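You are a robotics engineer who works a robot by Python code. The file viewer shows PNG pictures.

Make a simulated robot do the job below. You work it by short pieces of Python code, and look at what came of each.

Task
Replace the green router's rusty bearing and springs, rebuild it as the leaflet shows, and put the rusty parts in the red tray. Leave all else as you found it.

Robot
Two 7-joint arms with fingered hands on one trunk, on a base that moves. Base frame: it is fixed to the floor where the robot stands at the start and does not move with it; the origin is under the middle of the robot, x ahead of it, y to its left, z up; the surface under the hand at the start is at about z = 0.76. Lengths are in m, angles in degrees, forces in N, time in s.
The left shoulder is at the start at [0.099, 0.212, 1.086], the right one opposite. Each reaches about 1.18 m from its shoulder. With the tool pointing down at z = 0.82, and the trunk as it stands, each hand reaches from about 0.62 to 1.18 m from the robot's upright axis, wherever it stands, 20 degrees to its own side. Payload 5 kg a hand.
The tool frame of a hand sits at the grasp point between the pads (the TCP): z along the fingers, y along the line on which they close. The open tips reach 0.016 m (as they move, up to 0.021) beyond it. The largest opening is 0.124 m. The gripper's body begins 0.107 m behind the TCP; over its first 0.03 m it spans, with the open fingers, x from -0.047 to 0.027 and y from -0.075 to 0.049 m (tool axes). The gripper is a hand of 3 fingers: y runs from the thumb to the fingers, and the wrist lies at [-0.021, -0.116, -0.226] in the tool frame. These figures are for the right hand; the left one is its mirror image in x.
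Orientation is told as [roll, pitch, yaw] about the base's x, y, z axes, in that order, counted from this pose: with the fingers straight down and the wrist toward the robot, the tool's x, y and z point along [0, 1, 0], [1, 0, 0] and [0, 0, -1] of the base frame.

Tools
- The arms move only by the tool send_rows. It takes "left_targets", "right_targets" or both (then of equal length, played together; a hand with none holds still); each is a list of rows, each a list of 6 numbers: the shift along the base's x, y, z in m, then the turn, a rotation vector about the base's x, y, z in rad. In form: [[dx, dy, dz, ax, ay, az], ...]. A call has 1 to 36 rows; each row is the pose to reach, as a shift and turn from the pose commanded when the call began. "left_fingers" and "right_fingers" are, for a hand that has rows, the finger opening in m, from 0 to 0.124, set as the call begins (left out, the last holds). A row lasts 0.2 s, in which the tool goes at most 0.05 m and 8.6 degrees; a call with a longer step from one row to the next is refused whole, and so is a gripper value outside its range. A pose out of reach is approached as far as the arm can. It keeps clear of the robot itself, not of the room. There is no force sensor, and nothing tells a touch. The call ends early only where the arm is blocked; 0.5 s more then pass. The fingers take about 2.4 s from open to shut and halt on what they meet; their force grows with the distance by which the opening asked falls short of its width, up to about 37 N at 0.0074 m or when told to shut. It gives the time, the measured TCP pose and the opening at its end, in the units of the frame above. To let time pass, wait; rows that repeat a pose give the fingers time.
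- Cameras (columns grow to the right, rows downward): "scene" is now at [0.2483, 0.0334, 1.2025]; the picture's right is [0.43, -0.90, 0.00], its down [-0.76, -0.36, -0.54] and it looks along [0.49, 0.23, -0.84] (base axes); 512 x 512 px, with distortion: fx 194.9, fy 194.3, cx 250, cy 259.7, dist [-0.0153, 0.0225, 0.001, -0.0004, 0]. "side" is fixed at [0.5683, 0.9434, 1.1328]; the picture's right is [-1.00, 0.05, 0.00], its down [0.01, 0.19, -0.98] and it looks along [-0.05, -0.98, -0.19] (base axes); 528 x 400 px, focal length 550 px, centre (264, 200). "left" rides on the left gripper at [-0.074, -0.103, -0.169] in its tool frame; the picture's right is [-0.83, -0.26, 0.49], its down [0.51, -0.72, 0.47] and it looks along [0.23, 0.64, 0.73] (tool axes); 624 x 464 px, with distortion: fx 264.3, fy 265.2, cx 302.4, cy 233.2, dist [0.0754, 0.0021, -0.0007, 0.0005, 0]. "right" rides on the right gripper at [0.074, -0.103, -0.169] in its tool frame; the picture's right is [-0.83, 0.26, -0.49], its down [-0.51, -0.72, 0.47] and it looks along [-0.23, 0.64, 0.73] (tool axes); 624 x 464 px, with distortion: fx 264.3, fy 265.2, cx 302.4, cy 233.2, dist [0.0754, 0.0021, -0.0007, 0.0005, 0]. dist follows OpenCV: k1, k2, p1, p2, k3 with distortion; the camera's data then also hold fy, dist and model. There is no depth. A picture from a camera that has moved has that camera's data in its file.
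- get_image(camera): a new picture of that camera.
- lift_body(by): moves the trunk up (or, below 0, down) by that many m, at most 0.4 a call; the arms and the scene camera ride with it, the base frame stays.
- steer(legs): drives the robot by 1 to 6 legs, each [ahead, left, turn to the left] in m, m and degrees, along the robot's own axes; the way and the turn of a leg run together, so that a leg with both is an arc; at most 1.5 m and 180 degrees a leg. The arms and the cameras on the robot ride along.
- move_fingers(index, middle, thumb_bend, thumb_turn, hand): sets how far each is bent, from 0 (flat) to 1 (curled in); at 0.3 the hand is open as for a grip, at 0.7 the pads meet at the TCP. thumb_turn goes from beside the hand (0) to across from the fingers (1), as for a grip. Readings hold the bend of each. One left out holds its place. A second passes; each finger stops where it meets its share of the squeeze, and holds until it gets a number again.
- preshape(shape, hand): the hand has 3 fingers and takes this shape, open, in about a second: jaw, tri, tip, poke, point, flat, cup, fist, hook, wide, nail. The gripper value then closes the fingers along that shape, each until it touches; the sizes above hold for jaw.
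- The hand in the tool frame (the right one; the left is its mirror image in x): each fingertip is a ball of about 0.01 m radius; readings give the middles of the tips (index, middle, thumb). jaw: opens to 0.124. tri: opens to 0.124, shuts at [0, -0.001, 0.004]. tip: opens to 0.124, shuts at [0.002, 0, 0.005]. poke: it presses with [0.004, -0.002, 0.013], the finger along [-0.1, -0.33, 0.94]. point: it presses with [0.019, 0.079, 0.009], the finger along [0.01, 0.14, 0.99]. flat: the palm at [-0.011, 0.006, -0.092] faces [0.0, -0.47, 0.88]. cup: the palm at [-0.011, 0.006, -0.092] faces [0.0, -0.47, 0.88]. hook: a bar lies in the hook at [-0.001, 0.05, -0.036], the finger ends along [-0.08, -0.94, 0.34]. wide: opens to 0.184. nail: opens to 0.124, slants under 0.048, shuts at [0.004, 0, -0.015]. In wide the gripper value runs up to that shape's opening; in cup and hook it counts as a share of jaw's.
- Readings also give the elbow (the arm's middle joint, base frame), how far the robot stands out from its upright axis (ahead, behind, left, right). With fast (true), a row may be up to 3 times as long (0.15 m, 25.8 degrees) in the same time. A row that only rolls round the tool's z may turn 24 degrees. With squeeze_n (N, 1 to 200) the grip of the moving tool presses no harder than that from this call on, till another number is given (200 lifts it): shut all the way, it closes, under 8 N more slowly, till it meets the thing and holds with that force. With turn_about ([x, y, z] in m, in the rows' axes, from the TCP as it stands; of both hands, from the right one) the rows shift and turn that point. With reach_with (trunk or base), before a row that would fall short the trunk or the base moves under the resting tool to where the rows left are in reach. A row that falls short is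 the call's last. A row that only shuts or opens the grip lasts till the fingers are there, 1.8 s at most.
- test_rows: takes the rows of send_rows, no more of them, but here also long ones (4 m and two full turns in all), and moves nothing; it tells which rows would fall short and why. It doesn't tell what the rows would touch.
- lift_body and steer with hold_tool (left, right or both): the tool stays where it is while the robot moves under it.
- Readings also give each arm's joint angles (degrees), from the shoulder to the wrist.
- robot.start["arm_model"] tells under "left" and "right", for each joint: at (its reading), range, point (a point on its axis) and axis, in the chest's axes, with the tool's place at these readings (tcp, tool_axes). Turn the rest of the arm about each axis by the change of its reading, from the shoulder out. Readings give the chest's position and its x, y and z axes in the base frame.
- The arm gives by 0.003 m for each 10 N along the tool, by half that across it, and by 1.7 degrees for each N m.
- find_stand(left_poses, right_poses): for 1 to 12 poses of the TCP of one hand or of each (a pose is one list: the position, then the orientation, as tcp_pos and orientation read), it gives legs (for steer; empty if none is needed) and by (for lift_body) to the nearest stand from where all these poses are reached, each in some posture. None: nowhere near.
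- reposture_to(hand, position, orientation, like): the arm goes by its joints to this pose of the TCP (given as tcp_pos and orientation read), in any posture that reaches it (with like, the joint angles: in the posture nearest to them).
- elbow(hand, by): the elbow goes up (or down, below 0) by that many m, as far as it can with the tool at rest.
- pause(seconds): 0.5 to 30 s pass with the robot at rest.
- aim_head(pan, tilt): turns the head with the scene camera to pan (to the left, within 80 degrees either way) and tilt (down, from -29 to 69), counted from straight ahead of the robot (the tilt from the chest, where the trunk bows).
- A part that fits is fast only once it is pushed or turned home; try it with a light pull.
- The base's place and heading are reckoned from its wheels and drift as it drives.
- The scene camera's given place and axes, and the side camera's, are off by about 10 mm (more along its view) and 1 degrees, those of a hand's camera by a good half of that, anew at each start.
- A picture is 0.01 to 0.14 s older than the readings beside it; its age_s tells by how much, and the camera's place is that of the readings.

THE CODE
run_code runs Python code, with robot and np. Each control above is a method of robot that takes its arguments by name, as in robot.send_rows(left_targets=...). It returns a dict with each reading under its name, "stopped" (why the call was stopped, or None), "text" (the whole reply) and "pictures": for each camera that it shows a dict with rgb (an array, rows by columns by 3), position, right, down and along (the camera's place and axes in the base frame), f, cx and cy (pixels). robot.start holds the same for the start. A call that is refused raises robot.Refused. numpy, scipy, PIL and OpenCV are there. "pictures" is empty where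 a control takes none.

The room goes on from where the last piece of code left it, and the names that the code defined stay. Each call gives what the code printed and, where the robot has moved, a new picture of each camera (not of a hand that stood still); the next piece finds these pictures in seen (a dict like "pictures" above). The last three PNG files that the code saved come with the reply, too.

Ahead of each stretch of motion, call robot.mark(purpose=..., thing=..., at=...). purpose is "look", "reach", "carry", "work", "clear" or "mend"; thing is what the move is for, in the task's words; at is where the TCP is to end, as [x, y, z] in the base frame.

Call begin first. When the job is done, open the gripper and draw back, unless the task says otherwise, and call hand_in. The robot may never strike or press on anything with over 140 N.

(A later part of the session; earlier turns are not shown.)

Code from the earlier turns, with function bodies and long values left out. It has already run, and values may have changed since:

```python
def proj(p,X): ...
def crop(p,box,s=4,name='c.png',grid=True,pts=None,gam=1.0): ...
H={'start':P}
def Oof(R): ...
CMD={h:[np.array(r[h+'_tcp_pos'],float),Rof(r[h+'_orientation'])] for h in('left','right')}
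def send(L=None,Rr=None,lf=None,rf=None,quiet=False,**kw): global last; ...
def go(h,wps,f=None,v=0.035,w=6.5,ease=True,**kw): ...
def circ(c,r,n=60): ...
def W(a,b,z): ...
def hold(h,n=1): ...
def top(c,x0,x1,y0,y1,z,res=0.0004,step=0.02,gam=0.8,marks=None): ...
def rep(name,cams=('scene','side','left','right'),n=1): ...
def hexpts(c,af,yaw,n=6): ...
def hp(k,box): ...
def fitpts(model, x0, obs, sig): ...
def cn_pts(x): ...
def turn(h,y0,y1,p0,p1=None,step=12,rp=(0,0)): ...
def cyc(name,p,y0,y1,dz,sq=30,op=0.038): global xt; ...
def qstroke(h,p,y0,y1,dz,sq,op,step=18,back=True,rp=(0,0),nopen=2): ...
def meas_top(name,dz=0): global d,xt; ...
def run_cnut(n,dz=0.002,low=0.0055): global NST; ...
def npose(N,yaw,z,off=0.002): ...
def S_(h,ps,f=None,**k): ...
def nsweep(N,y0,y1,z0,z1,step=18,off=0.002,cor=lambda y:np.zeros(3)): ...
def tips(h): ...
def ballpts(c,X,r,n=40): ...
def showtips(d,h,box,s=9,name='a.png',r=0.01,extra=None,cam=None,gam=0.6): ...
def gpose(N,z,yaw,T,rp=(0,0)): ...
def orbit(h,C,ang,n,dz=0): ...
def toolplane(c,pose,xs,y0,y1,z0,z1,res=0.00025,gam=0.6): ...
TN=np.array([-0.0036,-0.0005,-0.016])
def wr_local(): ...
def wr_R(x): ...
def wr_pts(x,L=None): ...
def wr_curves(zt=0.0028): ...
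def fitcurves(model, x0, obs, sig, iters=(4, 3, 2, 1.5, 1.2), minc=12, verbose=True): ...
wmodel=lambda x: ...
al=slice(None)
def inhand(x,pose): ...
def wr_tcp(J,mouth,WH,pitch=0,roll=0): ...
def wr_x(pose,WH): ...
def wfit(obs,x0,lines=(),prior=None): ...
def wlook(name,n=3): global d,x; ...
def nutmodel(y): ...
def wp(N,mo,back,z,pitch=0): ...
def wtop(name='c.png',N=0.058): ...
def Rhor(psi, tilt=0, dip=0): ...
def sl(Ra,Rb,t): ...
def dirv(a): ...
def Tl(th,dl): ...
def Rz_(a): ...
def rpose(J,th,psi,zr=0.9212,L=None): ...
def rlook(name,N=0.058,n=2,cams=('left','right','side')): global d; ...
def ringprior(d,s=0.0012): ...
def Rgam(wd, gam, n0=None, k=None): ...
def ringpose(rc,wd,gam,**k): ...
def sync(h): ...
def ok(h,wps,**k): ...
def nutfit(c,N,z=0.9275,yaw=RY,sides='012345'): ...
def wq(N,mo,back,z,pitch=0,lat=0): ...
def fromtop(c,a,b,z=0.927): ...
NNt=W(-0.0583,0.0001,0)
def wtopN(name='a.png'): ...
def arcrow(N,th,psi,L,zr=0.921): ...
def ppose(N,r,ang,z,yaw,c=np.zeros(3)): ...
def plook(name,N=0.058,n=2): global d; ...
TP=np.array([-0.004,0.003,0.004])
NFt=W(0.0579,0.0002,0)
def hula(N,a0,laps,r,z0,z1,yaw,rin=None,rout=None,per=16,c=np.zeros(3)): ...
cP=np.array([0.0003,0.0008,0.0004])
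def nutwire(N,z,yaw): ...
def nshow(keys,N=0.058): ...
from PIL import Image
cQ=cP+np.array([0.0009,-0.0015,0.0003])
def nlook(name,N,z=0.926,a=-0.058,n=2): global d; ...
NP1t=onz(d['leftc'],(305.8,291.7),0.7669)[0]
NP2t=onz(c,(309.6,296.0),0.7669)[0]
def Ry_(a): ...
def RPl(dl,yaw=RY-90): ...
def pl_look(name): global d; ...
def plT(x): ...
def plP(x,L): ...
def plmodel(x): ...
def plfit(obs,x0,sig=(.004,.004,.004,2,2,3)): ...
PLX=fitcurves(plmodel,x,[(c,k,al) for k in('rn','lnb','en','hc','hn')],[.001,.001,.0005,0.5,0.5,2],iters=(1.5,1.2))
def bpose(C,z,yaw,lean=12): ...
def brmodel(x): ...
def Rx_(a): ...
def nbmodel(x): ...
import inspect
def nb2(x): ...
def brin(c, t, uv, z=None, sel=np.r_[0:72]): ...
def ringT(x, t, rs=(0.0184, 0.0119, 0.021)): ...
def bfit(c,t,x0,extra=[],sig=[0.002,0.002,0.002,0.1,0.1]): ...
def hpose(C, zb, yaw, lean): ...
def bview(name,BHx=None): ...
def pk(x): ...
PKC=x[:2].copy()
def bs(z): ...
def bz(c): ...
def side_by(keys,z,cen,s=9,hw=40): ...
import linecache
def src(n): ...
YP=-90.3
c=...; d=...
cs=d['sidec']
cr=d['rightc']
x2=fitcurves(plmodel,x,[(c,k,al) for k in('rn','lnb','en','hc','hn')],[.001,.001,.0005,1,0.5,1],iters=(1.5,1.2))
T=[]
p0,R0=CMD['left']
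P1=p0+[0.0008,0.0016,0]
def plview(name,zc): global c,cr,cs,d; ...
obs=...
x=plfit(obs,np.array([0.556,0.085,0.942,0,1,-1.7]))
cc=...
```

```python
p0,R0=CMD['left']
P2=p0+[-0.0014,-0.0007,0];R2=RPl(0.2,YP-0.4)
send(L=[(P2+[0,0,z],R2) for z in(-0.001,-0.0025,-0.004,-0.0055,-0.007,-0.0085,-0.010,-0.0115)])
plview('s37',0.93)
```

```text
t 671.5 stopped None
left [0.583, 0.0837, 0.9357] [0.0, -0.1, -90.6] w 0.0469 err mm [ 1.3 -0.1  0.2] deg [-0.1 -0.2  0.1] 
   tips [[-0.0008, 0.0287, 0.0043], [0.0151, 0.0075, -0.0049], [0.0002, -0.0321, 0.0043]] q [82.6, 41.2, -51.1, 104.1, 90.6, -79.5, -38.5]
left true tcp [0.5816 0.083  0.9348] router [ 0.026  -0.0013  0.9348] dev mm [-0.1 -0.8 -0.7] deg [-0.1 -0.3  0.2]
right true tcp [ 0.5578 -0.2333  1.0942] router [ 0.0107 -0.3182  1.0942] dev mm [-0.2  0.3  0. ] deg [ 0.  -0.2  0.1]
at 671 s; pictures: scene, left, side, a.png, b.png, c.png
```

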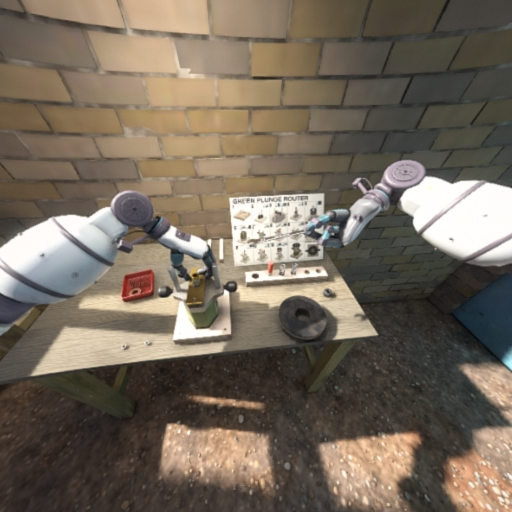

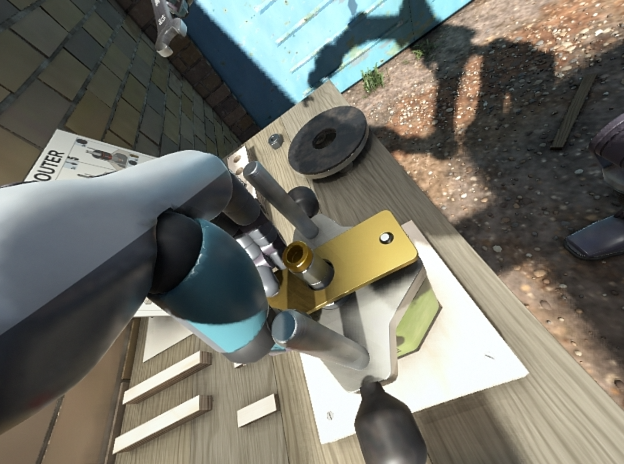

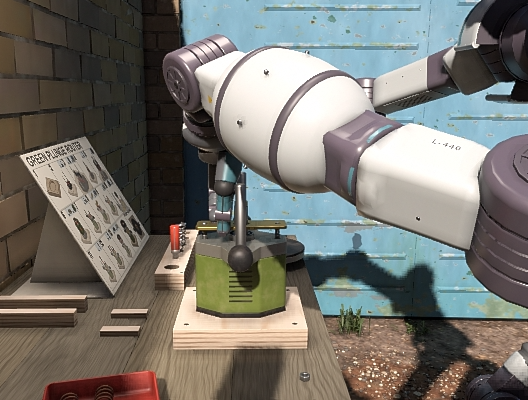

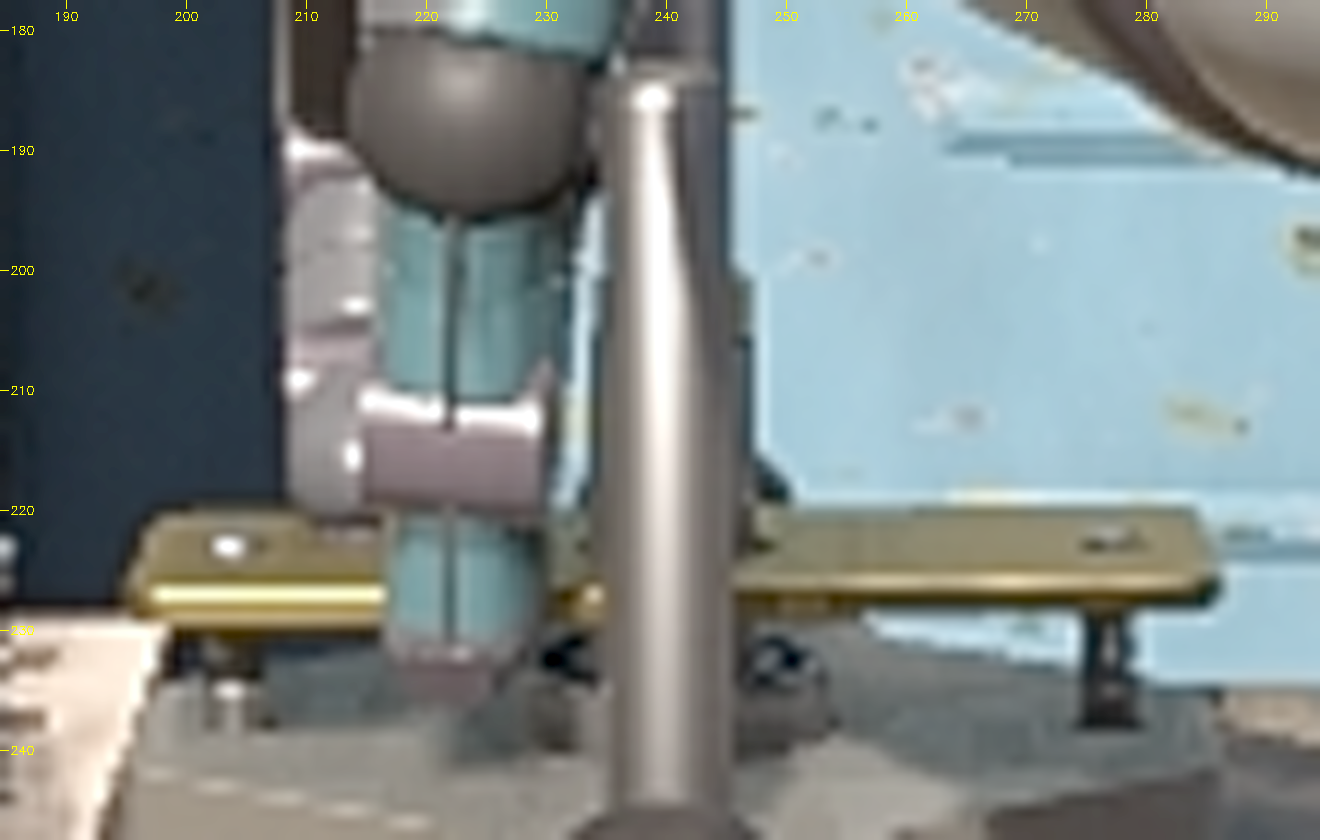

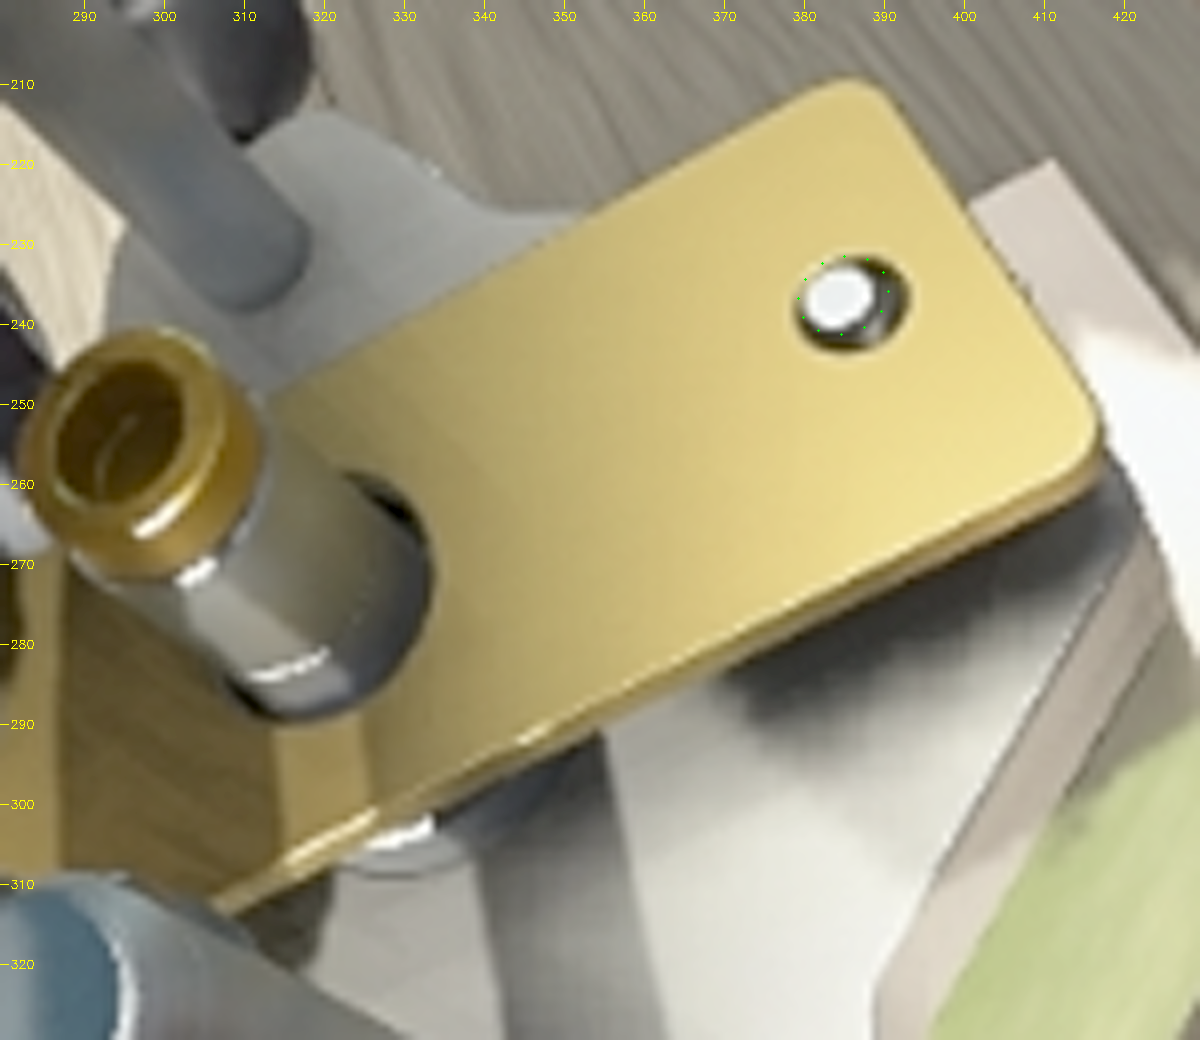

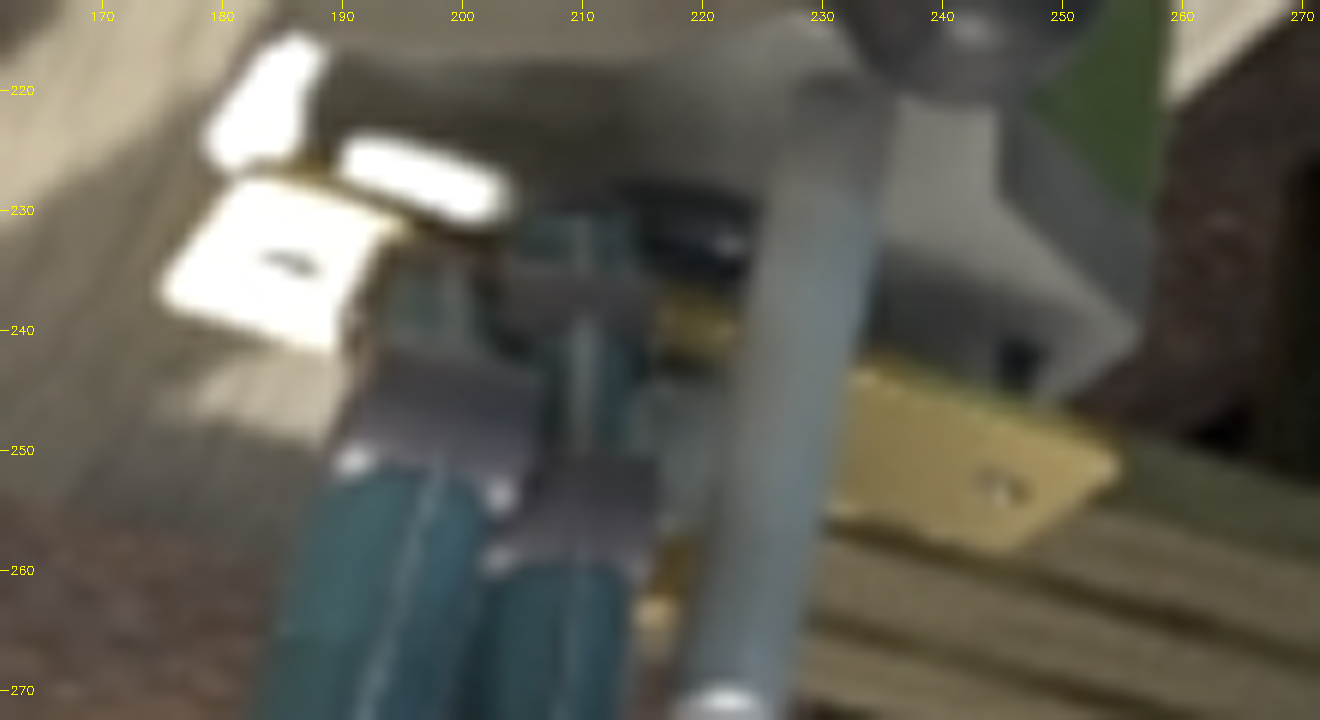

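```python
p0,R0=CMD['left']
send(L=[(p0+[0.0002,0,z],RPl(r,YP-0.4)) for z,r in((-0.002,0.5),(-0.0045,0.9),(-0.007,1.3),(-0.009,1.5),(-0.0105,1.5))])
p0,R0=CMD['left']
robot.mark(purpose='clear',thing='brass plate',at=[float(v) for v in p0+[0.035,0,0.09]])
send(L=hold('left',2),lf=0.058)
plview('s38',0.925)
```

```text
t 672.8 stopped None
left [0.5834, 0.0848, 0.9245] [-1.3, 0.0, -90.6] w 0.0469 err mm [ 1.5  1.  -0.5] deg [ 0.  -0.2  0.1] 
   tips [[-0.0008, 0.0287, 0.0043], [0.0151, 0.0075, -0.0049], [0.0002, -0.0321, 0.0043]] q [82.1, 40.9, -51.4, 103.1, 90.8, -79.7, -39.0]
t 674.4 stopped None
left [0.5823, 0.0846, 0.9255] [-1.3, 0.1, -90.5] w 0.0584 err mm [0.4 0.8 0.5] deg [ 0.1 -0.2  0.2] 
   tips [[0.0, 0.0391, 0.0045], [0.0133, -0.0051, -0.0557], [-0.0003, -0.0397, 0.0041]] q [82.1, 40.9, -51.4, 103.1, 90.8, -79.7, -38.9]
left true tcp [0.5817 0.0834 0.9247] router [ 0.0261 -0.0009  0.9247] dev mm [-0.1 -0.4 -0.3] deg [ 0.1 -0.3  0.2]
right true tcp [ 0.5575 -0.2337  1.0941] router [ 0.0104 -0.3185  1.0941] dev mm [-0.5 -0.1 -0.1] deg [ 0.  -0.2  0.1]
at 674 s; pictures: scene, left, side, a.png, b.png, c.png
```

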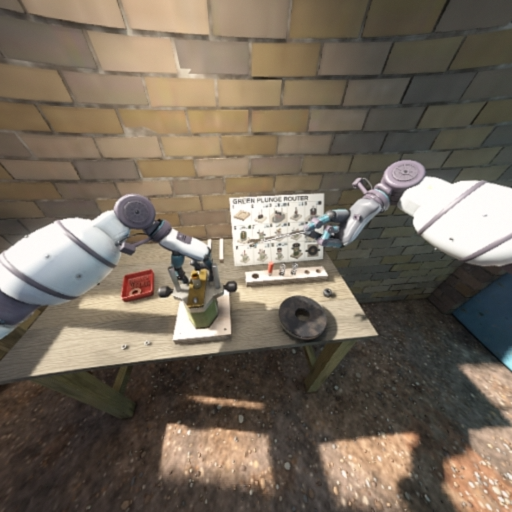

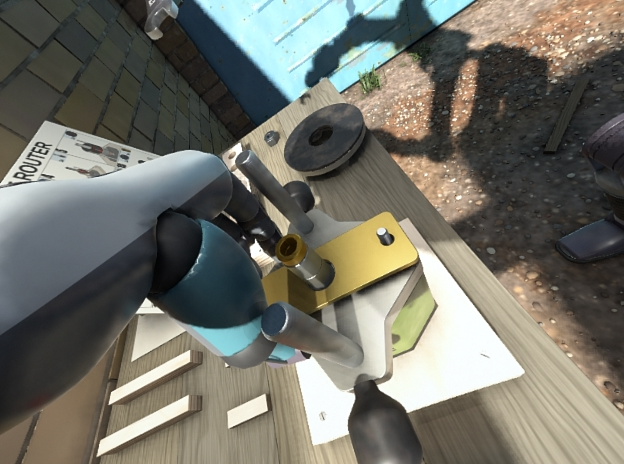

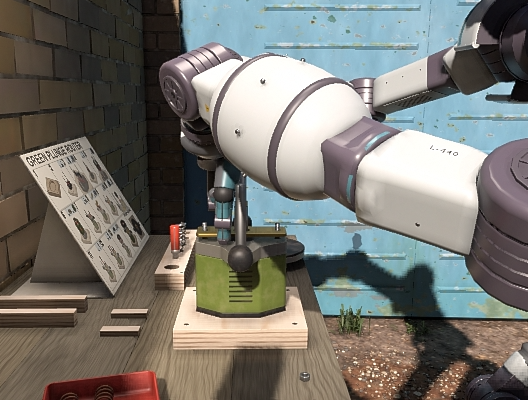

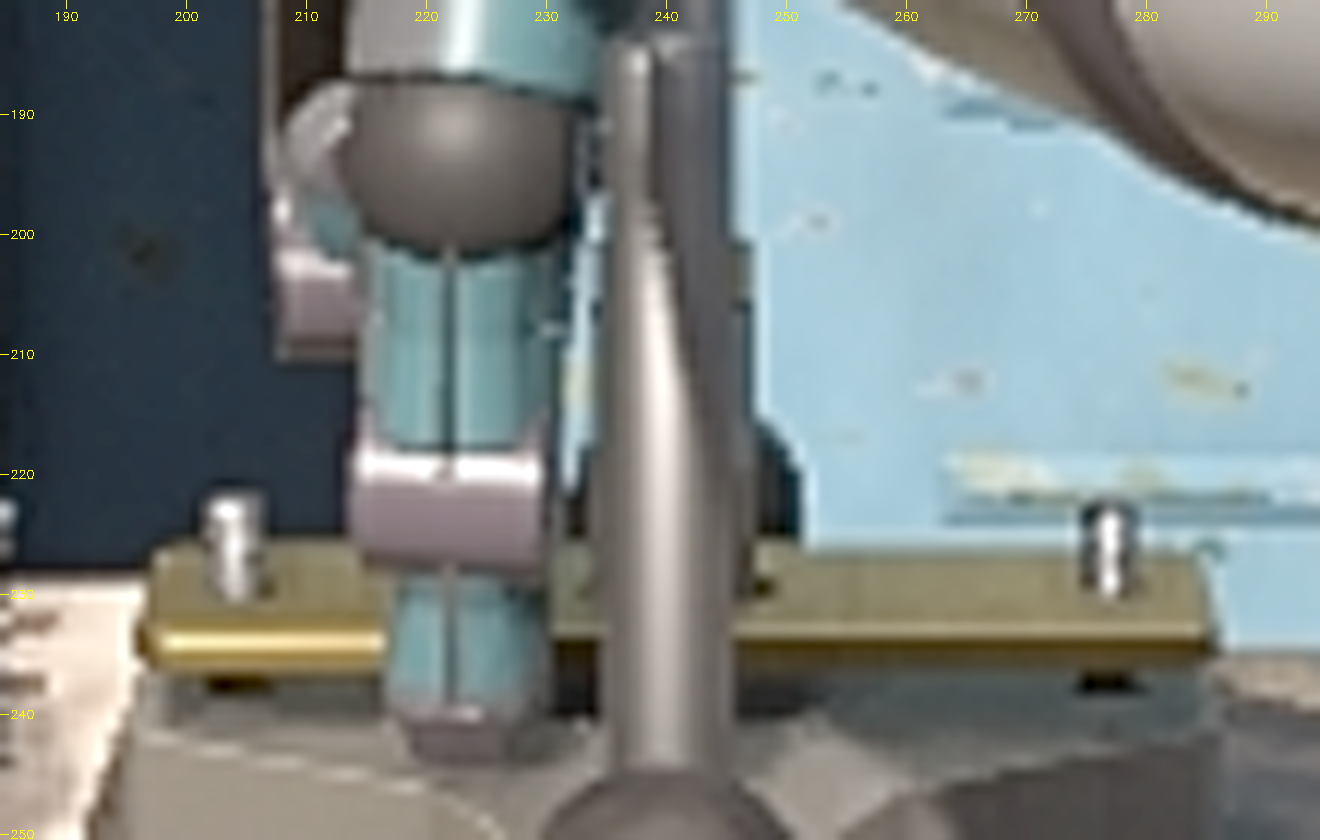

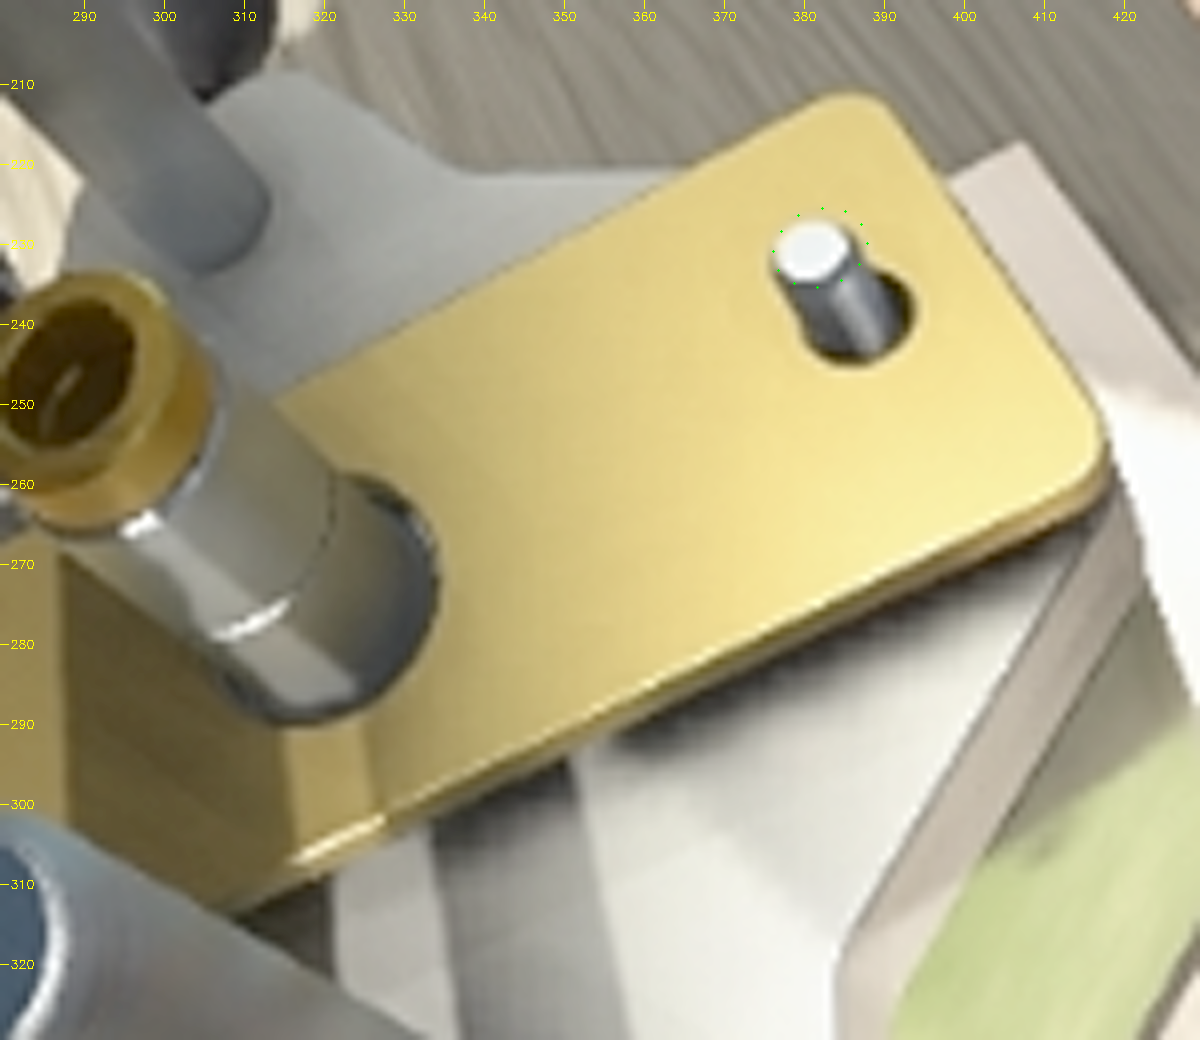

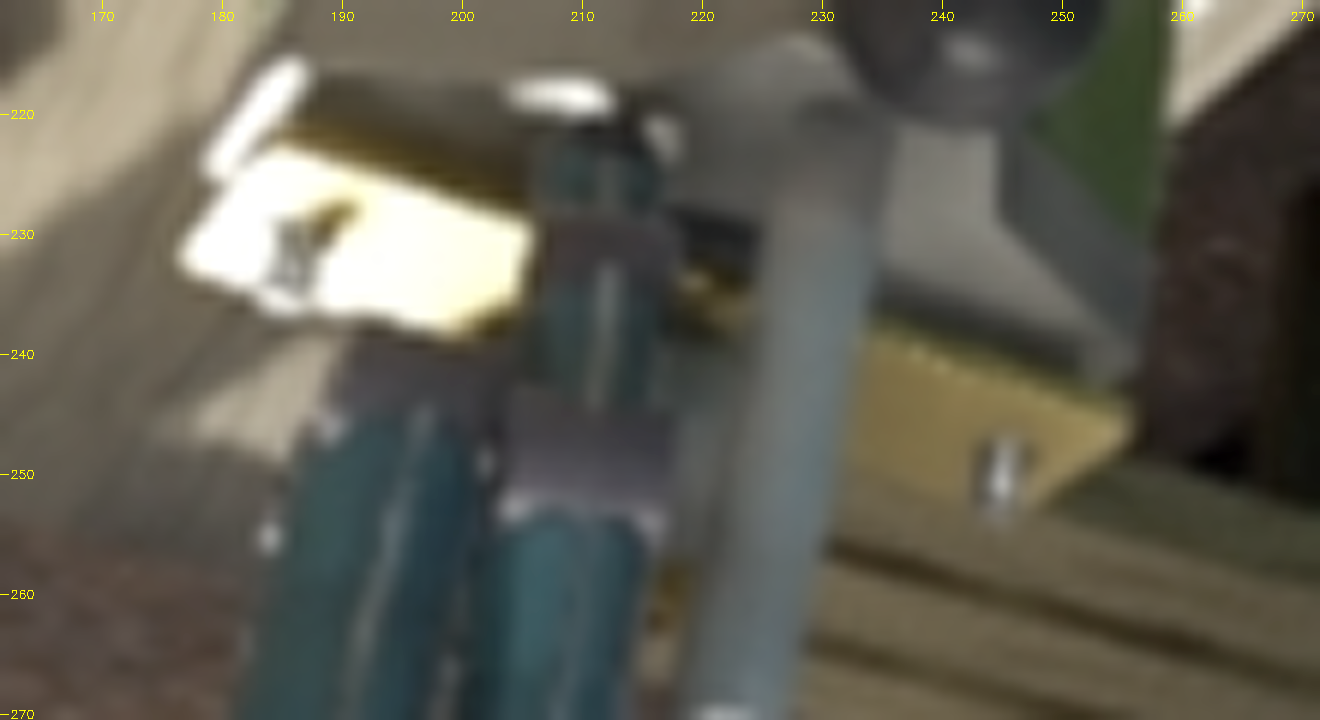

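```python
a=crop(H['q21']['side'],(185,210,295,245),12,None,gam=0.7);b=crop(d['side'],(185,210,295,245),12,None,gam=0.7)
Image.fromarray(np.vstack([a,b])).save('a.png')
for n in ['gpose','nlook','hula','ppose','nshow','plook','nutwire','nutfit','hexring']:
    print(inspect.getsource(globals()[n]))
print(TN,cP,cQ,NP1t,NP2t)
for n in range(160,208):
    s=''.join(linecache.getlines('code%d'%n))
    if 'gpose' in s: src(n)
```

```text
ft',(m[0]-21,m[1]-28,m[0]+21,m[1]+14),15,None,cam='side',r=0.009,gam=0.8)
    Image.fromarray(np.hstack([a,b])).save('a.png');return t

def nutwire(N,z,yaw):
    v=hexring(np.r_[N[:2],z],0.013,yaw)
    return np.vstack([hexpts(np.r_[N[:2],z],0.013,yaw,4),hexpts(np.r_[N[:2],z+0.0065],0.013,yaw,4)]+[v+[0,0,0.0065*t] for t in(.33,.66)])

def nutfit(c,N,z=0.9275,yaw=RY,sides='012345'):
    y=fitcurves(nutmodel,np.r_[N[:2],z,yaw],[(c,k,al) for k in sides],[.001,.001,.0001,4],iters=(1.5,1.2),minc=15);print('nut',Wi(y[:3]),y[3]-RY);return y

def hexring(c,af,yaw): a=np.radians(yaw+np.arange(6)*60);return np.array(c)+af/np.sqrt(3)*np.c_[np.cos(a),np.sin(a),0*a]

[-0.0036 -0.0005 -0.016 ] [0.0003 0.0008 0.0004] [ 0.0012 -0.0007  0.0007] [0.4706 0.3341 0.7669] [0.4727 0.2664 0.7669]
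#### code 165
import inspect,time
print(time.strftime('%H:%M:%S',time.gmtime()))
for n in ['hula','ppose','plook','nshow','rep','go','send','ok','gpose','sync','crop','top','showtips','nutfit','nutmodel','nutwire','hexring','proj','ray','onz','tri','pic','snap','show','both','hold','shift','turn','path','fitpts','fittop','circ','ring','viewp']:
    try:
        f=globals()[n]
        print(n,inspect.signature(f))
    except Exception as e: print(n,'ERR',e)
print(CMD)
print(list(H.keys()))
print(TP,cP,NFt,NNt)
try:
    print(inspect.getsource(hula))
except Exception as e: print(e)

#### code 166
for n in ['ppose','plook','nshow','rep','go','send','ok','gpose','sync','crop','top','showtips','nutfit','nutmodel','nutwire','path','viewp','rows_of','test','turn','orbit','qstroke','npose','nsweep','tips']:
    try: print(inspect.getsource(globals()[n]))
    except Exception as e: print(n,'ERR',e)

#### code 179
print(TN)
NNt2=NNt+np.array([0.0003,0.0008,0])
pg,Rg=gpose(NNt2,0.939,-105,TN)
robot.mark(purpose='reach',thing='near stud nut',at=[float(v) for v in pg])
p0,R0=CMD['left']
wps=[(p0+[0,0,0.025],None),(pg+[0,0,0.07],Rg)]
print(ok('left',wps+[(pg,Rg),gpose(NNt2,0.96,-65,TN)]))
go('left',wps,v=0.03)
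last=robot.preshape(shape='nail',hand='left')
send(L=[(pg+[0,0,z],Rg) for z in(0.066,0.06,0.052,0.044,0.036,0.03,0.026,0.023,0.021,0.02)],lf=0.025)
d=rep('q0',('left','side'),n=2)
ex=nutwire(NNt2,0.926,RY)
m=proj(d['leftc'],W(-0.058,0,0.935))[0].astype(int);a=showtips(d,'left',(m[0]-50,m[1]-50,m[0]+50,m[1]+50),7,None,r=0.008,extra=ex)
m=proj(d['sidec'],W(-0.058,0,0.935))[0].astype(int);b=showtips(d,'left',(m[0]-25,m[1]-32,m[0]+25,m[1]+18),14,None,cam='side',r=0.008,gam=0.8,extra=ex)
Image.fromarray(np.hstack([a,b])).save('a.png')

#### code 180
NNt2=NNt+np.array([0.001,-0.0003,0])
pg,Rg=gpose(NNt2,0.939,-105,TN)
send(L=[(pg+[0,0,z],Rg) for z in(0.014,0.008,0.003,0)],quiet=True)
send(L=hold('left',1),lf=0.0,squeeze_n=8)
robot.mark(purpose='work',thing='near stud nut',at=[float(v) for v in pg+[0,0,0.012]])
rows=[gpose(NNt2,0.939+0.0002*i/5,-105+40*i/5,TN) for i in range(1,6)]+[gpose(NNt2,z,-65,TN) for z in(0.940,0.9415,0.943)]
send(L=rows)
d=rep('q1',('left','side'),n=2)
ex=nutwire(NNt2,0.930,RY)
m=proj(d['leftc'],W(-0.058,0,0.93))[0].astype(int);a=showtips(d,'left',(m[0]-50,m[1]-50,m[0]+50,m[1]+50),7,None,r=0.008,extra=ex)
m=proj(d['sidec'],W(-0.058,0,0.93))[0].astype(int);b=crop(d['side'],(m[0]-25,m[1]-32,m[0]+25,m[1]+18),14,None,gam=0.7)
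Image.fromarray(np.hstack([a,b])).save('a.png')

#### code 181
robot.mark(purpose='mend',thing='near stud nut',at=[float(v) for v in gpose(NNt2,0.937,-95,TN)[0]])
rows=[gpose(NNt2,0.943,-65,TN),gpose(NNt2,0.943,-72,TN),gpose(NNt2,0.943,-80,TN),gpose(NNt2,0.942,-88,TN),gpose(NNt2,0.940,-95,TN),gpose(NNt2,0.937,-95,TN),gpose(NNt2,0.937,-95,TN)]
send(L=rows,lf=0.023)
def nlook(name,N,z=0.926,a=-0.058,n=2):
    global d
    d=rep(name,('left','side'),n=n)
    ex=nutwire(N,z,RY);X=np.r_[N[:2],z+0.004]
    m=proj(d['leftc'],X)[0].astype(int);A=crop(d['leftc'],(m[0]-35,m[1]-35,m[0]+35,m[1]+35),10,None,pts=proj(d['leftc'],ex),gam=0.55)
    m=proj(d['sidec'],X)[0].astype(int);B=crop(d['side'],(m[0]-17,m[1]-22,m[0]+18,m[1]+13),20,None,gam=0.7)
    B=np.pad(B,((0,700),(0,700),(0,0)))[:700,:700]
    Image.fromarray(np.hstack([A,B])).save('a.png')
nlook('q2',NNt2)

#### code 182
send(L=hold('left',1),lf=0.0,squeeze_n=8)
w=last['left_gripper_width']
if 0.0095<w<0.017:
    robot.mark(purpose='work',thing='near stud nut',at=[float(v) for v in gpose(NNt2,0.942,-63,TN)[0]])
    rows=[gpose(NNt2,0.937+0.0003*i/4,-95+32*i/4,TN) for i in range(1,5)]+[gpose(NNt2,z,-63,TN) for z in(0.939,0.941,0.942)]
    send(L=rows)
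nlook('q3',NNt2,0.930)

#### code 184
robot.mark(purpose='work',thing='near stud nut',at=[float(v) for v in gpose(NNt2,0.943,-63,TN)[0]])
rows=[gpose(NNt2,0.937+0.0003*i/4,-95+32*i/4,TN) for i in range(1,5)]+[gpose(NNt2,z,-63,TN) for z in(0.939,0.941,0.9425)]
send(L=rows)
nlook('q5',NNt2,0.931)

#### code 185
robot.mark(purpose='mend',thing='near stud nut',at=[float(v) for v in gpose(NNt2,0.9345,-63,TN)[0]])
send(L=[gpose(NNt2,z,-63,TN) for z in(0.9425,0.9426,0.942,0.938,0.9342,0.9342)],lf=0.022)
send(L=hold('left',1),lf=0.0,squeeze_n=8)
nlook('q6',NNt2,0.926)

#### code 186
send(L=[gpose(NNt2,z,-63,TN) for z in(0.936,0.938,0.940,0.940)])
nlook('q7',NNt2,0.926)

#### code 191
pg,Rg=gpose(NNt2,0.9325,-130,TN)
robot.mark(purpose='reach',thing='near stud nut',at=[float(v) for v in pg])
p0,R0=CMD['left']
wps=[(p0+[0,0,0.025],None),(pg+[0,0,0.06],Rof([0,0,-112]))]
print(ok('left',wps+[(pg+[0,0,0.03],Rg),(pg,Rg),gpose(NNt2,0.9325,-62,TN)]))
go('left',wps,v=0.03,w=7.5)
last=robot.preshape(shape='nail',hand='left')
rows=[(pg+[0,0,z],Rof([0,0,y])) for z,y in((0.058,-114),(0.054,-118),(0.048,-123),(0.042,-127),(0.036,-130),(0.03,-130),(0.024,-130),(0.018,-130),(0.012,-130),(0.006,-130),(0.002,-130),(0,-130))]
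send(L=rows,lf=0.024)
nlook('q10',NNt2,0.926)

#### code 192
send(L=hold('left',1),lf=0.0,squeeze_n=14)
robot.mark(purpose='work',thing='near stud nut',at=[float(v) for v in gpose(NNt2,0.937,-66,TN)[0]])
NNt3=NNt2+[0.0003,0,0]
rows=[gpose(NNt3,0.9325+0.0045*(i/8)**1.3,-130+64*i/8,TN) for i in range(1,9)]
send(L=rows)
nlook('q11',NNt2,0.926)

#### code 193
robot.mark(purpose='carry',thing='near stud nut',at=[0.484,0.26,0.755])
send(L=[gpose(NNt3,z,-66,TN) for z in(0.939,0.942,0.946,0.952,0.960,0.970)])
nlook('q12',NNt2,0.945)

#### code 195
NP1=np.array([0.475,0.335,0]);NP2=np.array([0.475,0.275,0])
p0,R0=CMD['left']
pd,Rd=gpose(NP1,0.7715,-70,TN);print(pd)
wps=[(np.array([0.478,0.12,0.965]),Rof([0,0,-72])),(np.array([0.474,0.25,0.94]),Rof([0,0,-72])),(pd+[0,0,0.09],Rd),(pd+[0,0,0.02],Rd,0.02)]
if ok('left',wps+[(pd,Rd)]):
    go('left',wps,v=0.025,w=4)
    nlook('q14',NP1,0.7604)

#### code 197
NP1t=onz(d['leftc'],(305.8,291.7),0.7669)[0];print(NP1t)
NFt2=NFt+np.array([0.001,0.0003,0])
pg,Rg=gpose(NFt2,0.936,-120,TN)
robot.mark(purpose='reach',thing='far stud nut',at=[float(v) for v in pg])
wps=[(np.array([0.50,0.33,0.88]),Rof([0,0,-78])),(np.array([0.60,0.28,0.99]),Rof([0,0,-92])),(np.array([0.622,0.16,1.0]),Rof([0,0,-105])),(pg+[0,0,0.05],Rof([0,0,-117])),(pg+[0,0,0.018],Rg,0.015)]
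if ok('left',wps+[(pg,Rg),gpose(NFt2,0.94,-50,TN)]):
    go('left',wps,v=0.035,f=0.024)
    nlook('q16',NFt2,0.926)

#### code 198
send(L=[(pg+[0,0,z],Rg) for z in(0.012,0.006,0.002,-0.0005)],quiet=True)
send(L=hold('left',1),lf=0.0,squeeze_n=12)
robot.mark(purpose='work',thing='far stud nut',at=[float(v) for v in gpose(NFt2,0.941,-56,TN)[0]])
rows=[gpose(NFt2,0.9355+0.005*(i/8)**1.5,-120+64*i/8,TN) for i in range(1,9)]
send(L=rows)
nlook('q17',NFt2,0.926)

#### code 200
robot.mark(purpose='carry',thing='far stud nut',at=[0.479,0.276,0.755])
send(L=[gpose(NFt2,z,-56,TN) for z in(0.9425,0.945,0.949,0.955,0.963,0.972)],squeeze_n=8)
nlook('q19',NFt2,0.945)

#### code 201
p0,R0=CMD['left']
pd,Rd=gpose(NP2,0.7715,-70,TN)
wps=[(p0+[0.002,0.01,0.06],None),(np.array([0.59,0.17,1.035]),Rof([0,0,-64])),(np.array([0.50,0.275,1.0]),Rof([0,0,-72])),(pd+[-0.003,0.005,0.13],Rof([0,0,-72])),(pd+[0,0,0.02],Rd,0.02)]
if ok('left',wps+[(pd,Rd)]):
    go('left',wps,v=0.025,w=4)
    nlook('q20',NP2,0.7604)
at 674 s; pictures: a.png
```

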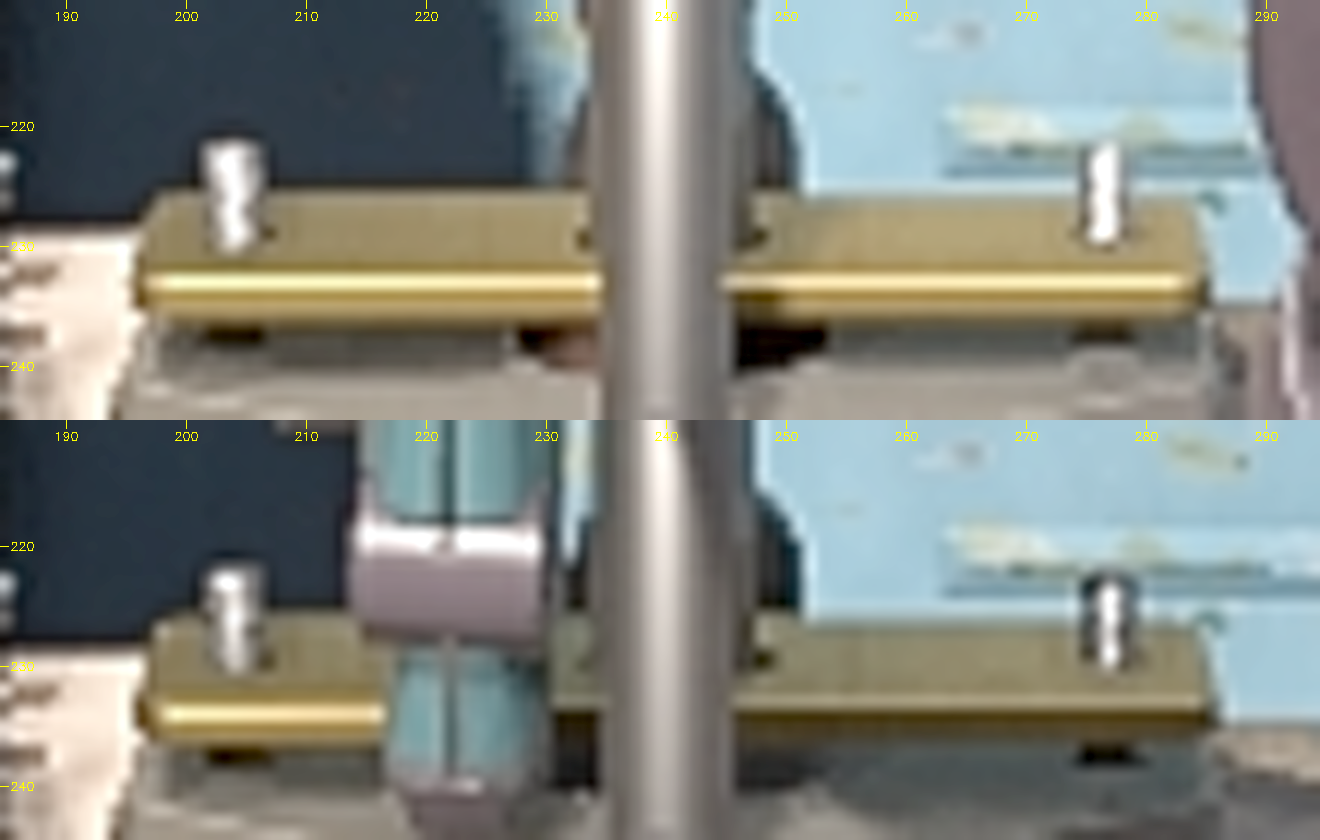

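```python
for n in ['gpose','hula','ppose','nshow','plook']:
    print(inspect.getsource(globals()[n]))
print(TP)
T=[]
for k in('q10','q11','q12','q14','q17','q19','q20'):
    T.append(crop(H[k]['left'],(255,245,315,315),6,None,gam=0.6));print(k,H[k]['r']['left_fingertips'],H[k]['r']['left_gripper_width'])
T.append(T[0]*0)
Image.fromarray(np.vstack([np.hstack(T[:4]),np.hstack(T[4:])])).save('a.png')
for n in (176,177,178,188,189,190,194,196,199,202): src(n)
```

```text
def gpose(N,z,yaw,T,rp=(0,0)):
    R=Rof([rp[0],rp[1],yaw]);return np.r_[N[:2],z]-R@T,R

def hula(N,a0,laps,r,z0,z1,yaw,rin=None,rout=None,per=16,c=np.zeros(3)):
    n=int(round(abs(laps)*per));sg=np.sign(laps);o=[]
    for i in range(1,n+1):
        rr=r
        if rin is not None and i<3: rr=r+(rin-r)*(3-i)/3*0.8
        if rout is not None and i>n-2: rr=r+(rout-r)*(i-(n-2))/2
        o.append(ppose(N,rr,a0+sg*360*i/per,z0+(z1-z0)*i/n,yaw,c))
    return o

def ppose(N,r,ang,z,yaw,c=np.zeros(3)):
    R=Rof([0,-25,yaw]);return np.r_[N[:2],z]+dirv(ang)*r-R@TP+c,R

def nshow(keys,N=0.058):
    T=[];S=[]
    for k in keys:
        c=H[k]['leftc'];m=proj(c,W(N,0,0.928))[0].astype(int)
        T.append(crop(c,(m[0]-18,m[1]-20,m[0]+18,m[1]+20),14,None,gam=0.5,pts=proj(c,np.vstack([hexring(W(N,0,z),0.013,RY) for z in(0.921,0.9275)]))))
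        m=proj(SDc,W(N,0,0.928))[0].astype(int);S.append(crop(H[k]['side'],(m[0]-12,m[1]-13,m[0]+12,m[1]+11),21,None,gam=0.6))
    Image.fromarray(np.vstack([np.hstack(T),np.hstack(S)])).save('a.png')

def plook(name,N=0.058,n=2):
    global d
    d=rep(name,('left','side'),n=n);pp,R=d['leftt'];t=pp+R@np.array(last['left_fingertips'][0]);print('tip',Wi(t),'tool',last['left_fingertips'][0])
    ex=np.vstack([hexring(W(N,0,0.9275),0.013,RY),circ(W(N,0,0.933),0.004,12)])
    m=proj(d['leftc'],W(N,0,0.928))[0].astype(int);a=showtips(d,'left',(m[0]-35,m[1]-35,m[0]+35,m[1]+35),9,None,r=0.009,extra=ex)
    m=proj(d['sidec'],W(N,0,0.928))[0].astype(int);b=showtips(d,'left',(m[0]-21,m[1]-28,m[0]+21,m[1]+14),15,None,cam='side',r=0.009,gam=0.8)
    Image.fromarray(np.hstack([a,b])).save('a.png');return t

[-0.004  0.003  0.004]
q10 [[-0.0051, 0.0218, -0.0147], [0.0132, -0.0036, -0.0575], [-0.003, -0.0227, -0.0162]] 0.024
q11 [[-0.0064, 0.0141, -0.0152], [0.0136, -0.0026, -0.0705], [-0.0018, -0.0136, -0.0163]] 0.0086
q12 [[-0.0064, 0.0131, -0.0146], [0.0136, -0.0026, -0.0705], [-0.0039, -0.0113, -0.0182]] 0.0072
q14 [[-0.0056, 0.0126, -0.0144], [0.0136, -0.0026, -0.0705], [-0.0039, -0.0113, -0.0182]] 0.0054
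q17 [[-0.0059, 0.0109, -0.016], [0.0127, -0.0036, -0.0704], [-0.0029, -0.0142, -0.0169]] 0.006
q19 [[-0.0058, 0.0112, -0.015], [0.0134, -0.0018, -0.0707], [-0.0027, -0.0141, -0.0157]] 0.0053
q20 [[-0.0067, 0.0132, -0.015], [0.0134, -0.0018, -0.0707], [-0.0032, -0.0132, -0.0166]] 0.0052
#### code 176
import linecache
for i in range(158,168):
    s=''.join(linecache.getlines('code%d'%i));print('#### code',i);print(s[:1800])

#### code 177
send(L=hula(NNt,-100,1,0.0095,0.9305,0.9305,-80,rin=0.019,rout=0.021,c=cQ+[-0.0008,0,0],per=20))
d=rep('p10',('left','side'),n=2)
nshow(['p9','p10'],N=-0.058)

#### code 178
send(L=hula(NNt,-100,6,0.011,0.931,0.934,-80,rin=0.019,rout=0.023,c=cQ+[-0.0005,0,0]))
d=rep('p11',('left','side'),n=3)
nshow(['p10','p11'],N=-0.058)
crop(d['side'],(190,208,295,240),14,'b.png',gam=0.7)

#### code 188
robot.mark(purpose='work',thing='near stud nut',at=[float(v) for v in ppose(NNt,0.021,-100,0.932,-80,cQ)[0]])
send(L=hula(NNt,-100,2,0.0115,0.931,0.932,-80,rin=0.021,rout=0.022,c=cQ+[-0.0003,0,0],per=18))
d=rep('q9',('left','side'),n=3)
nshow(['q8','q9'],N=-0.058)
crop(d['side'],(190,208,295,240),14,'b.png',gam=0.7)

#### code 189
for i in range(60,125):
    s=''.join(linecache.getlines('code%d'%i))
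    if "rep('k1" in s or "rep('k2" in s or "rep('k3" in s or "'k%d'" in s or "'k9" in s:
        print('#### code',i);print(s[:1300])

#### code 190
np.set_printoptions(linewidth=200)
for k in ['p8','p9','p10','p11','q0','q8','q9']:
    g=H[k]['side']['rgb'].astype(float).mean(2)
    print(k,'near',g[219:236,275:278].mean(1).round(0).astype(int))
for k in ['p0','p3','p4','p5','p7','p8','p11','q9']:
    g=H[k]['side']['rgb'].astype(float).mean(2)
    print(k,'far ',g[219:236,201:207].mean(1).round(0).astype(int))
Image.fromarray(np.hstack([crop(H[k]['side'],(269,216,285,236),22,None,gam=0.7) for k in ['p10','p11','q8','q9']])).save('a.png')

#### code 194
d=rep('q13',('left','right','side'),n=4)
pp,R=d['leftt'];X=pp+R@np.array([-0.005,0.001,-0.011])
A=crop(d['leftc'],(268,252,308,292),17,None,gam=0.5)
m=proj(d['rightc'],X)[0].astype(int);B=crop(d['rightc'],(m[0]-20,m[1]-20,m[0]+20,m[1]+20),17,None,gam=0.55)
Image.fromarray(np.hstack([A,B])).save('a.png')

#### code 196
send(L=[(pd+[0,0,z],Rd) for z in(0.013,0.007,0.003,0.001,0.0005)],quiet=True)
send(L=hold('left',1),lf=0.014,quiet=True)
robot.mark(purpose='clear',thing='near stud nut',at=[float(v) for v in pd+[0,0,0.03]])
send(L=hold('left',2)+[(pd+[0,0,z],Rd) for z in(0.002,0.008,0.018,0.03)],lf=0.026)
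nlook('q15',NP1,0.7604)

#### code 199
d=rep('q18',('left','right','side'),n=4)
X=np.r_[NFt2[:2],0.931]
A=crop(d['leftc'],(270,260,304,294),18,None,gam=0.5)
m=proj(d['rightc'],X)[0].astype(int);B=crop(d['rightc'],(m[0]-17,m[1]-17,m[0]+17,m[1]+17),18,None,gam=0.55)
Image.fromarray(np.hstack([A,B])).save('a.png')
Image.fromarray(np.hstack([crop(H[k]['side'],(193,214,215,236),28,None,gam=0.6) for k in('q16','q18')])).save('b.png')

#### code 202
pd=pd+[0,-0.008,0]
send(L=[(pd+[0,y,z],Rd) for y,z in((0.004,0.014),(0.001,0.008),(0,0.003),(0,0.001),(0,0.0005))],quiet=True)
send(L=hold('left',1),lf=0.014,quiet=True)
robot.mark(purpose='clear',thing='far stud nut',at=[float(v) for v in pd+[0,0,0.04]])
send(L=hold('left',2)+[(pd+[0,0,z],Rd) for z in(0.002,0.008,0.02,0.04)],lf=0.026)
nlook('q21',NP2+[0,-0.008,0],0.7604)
at 674 s; pictures: a.png
```

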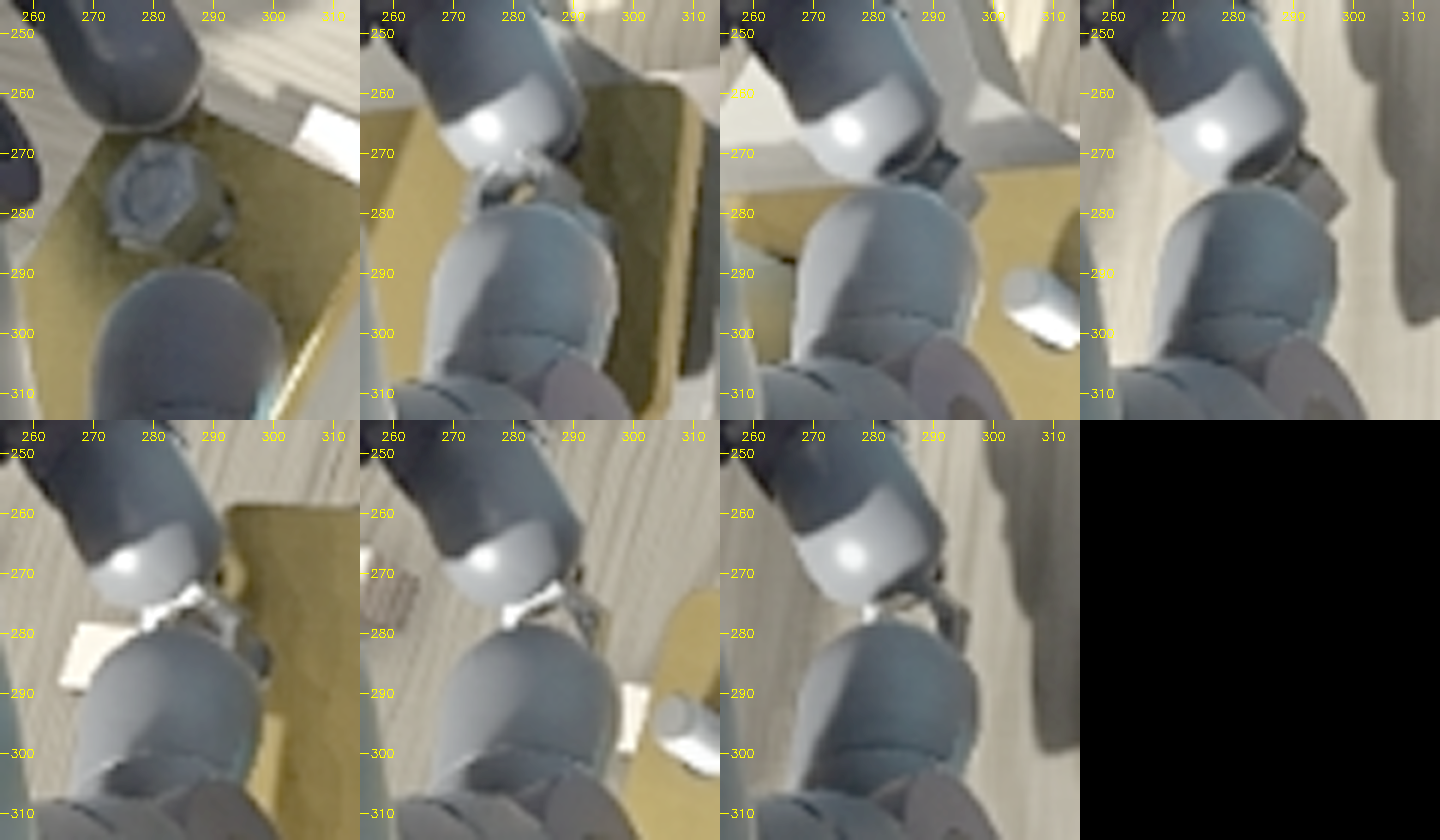

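```python
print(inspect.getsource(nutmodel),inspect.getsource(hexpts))
T=[]
for k,N in(('q15',NP1t),('q21',NP1t),('q21',NP2t)):
    T.append(top(H[k]['leftc'],N[0]-0.016,N[0]+0.016,N[1]-0.016,N[1]+0.016,0.7669,res=0.00006,step=0.005,gam=0.6))
Image.fromarray(np.hstack(T)).save('a.png')
```

```text
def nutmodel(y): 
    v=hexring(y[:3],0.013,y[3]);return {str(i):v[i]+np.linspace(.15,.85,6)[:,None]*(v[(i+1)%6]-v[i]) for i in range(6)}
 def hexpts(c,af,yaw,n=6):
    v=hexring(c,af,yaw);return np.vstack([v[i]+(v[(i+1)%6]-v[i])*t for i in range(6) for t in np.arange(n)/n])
at 674 s; pictures: a.png
```

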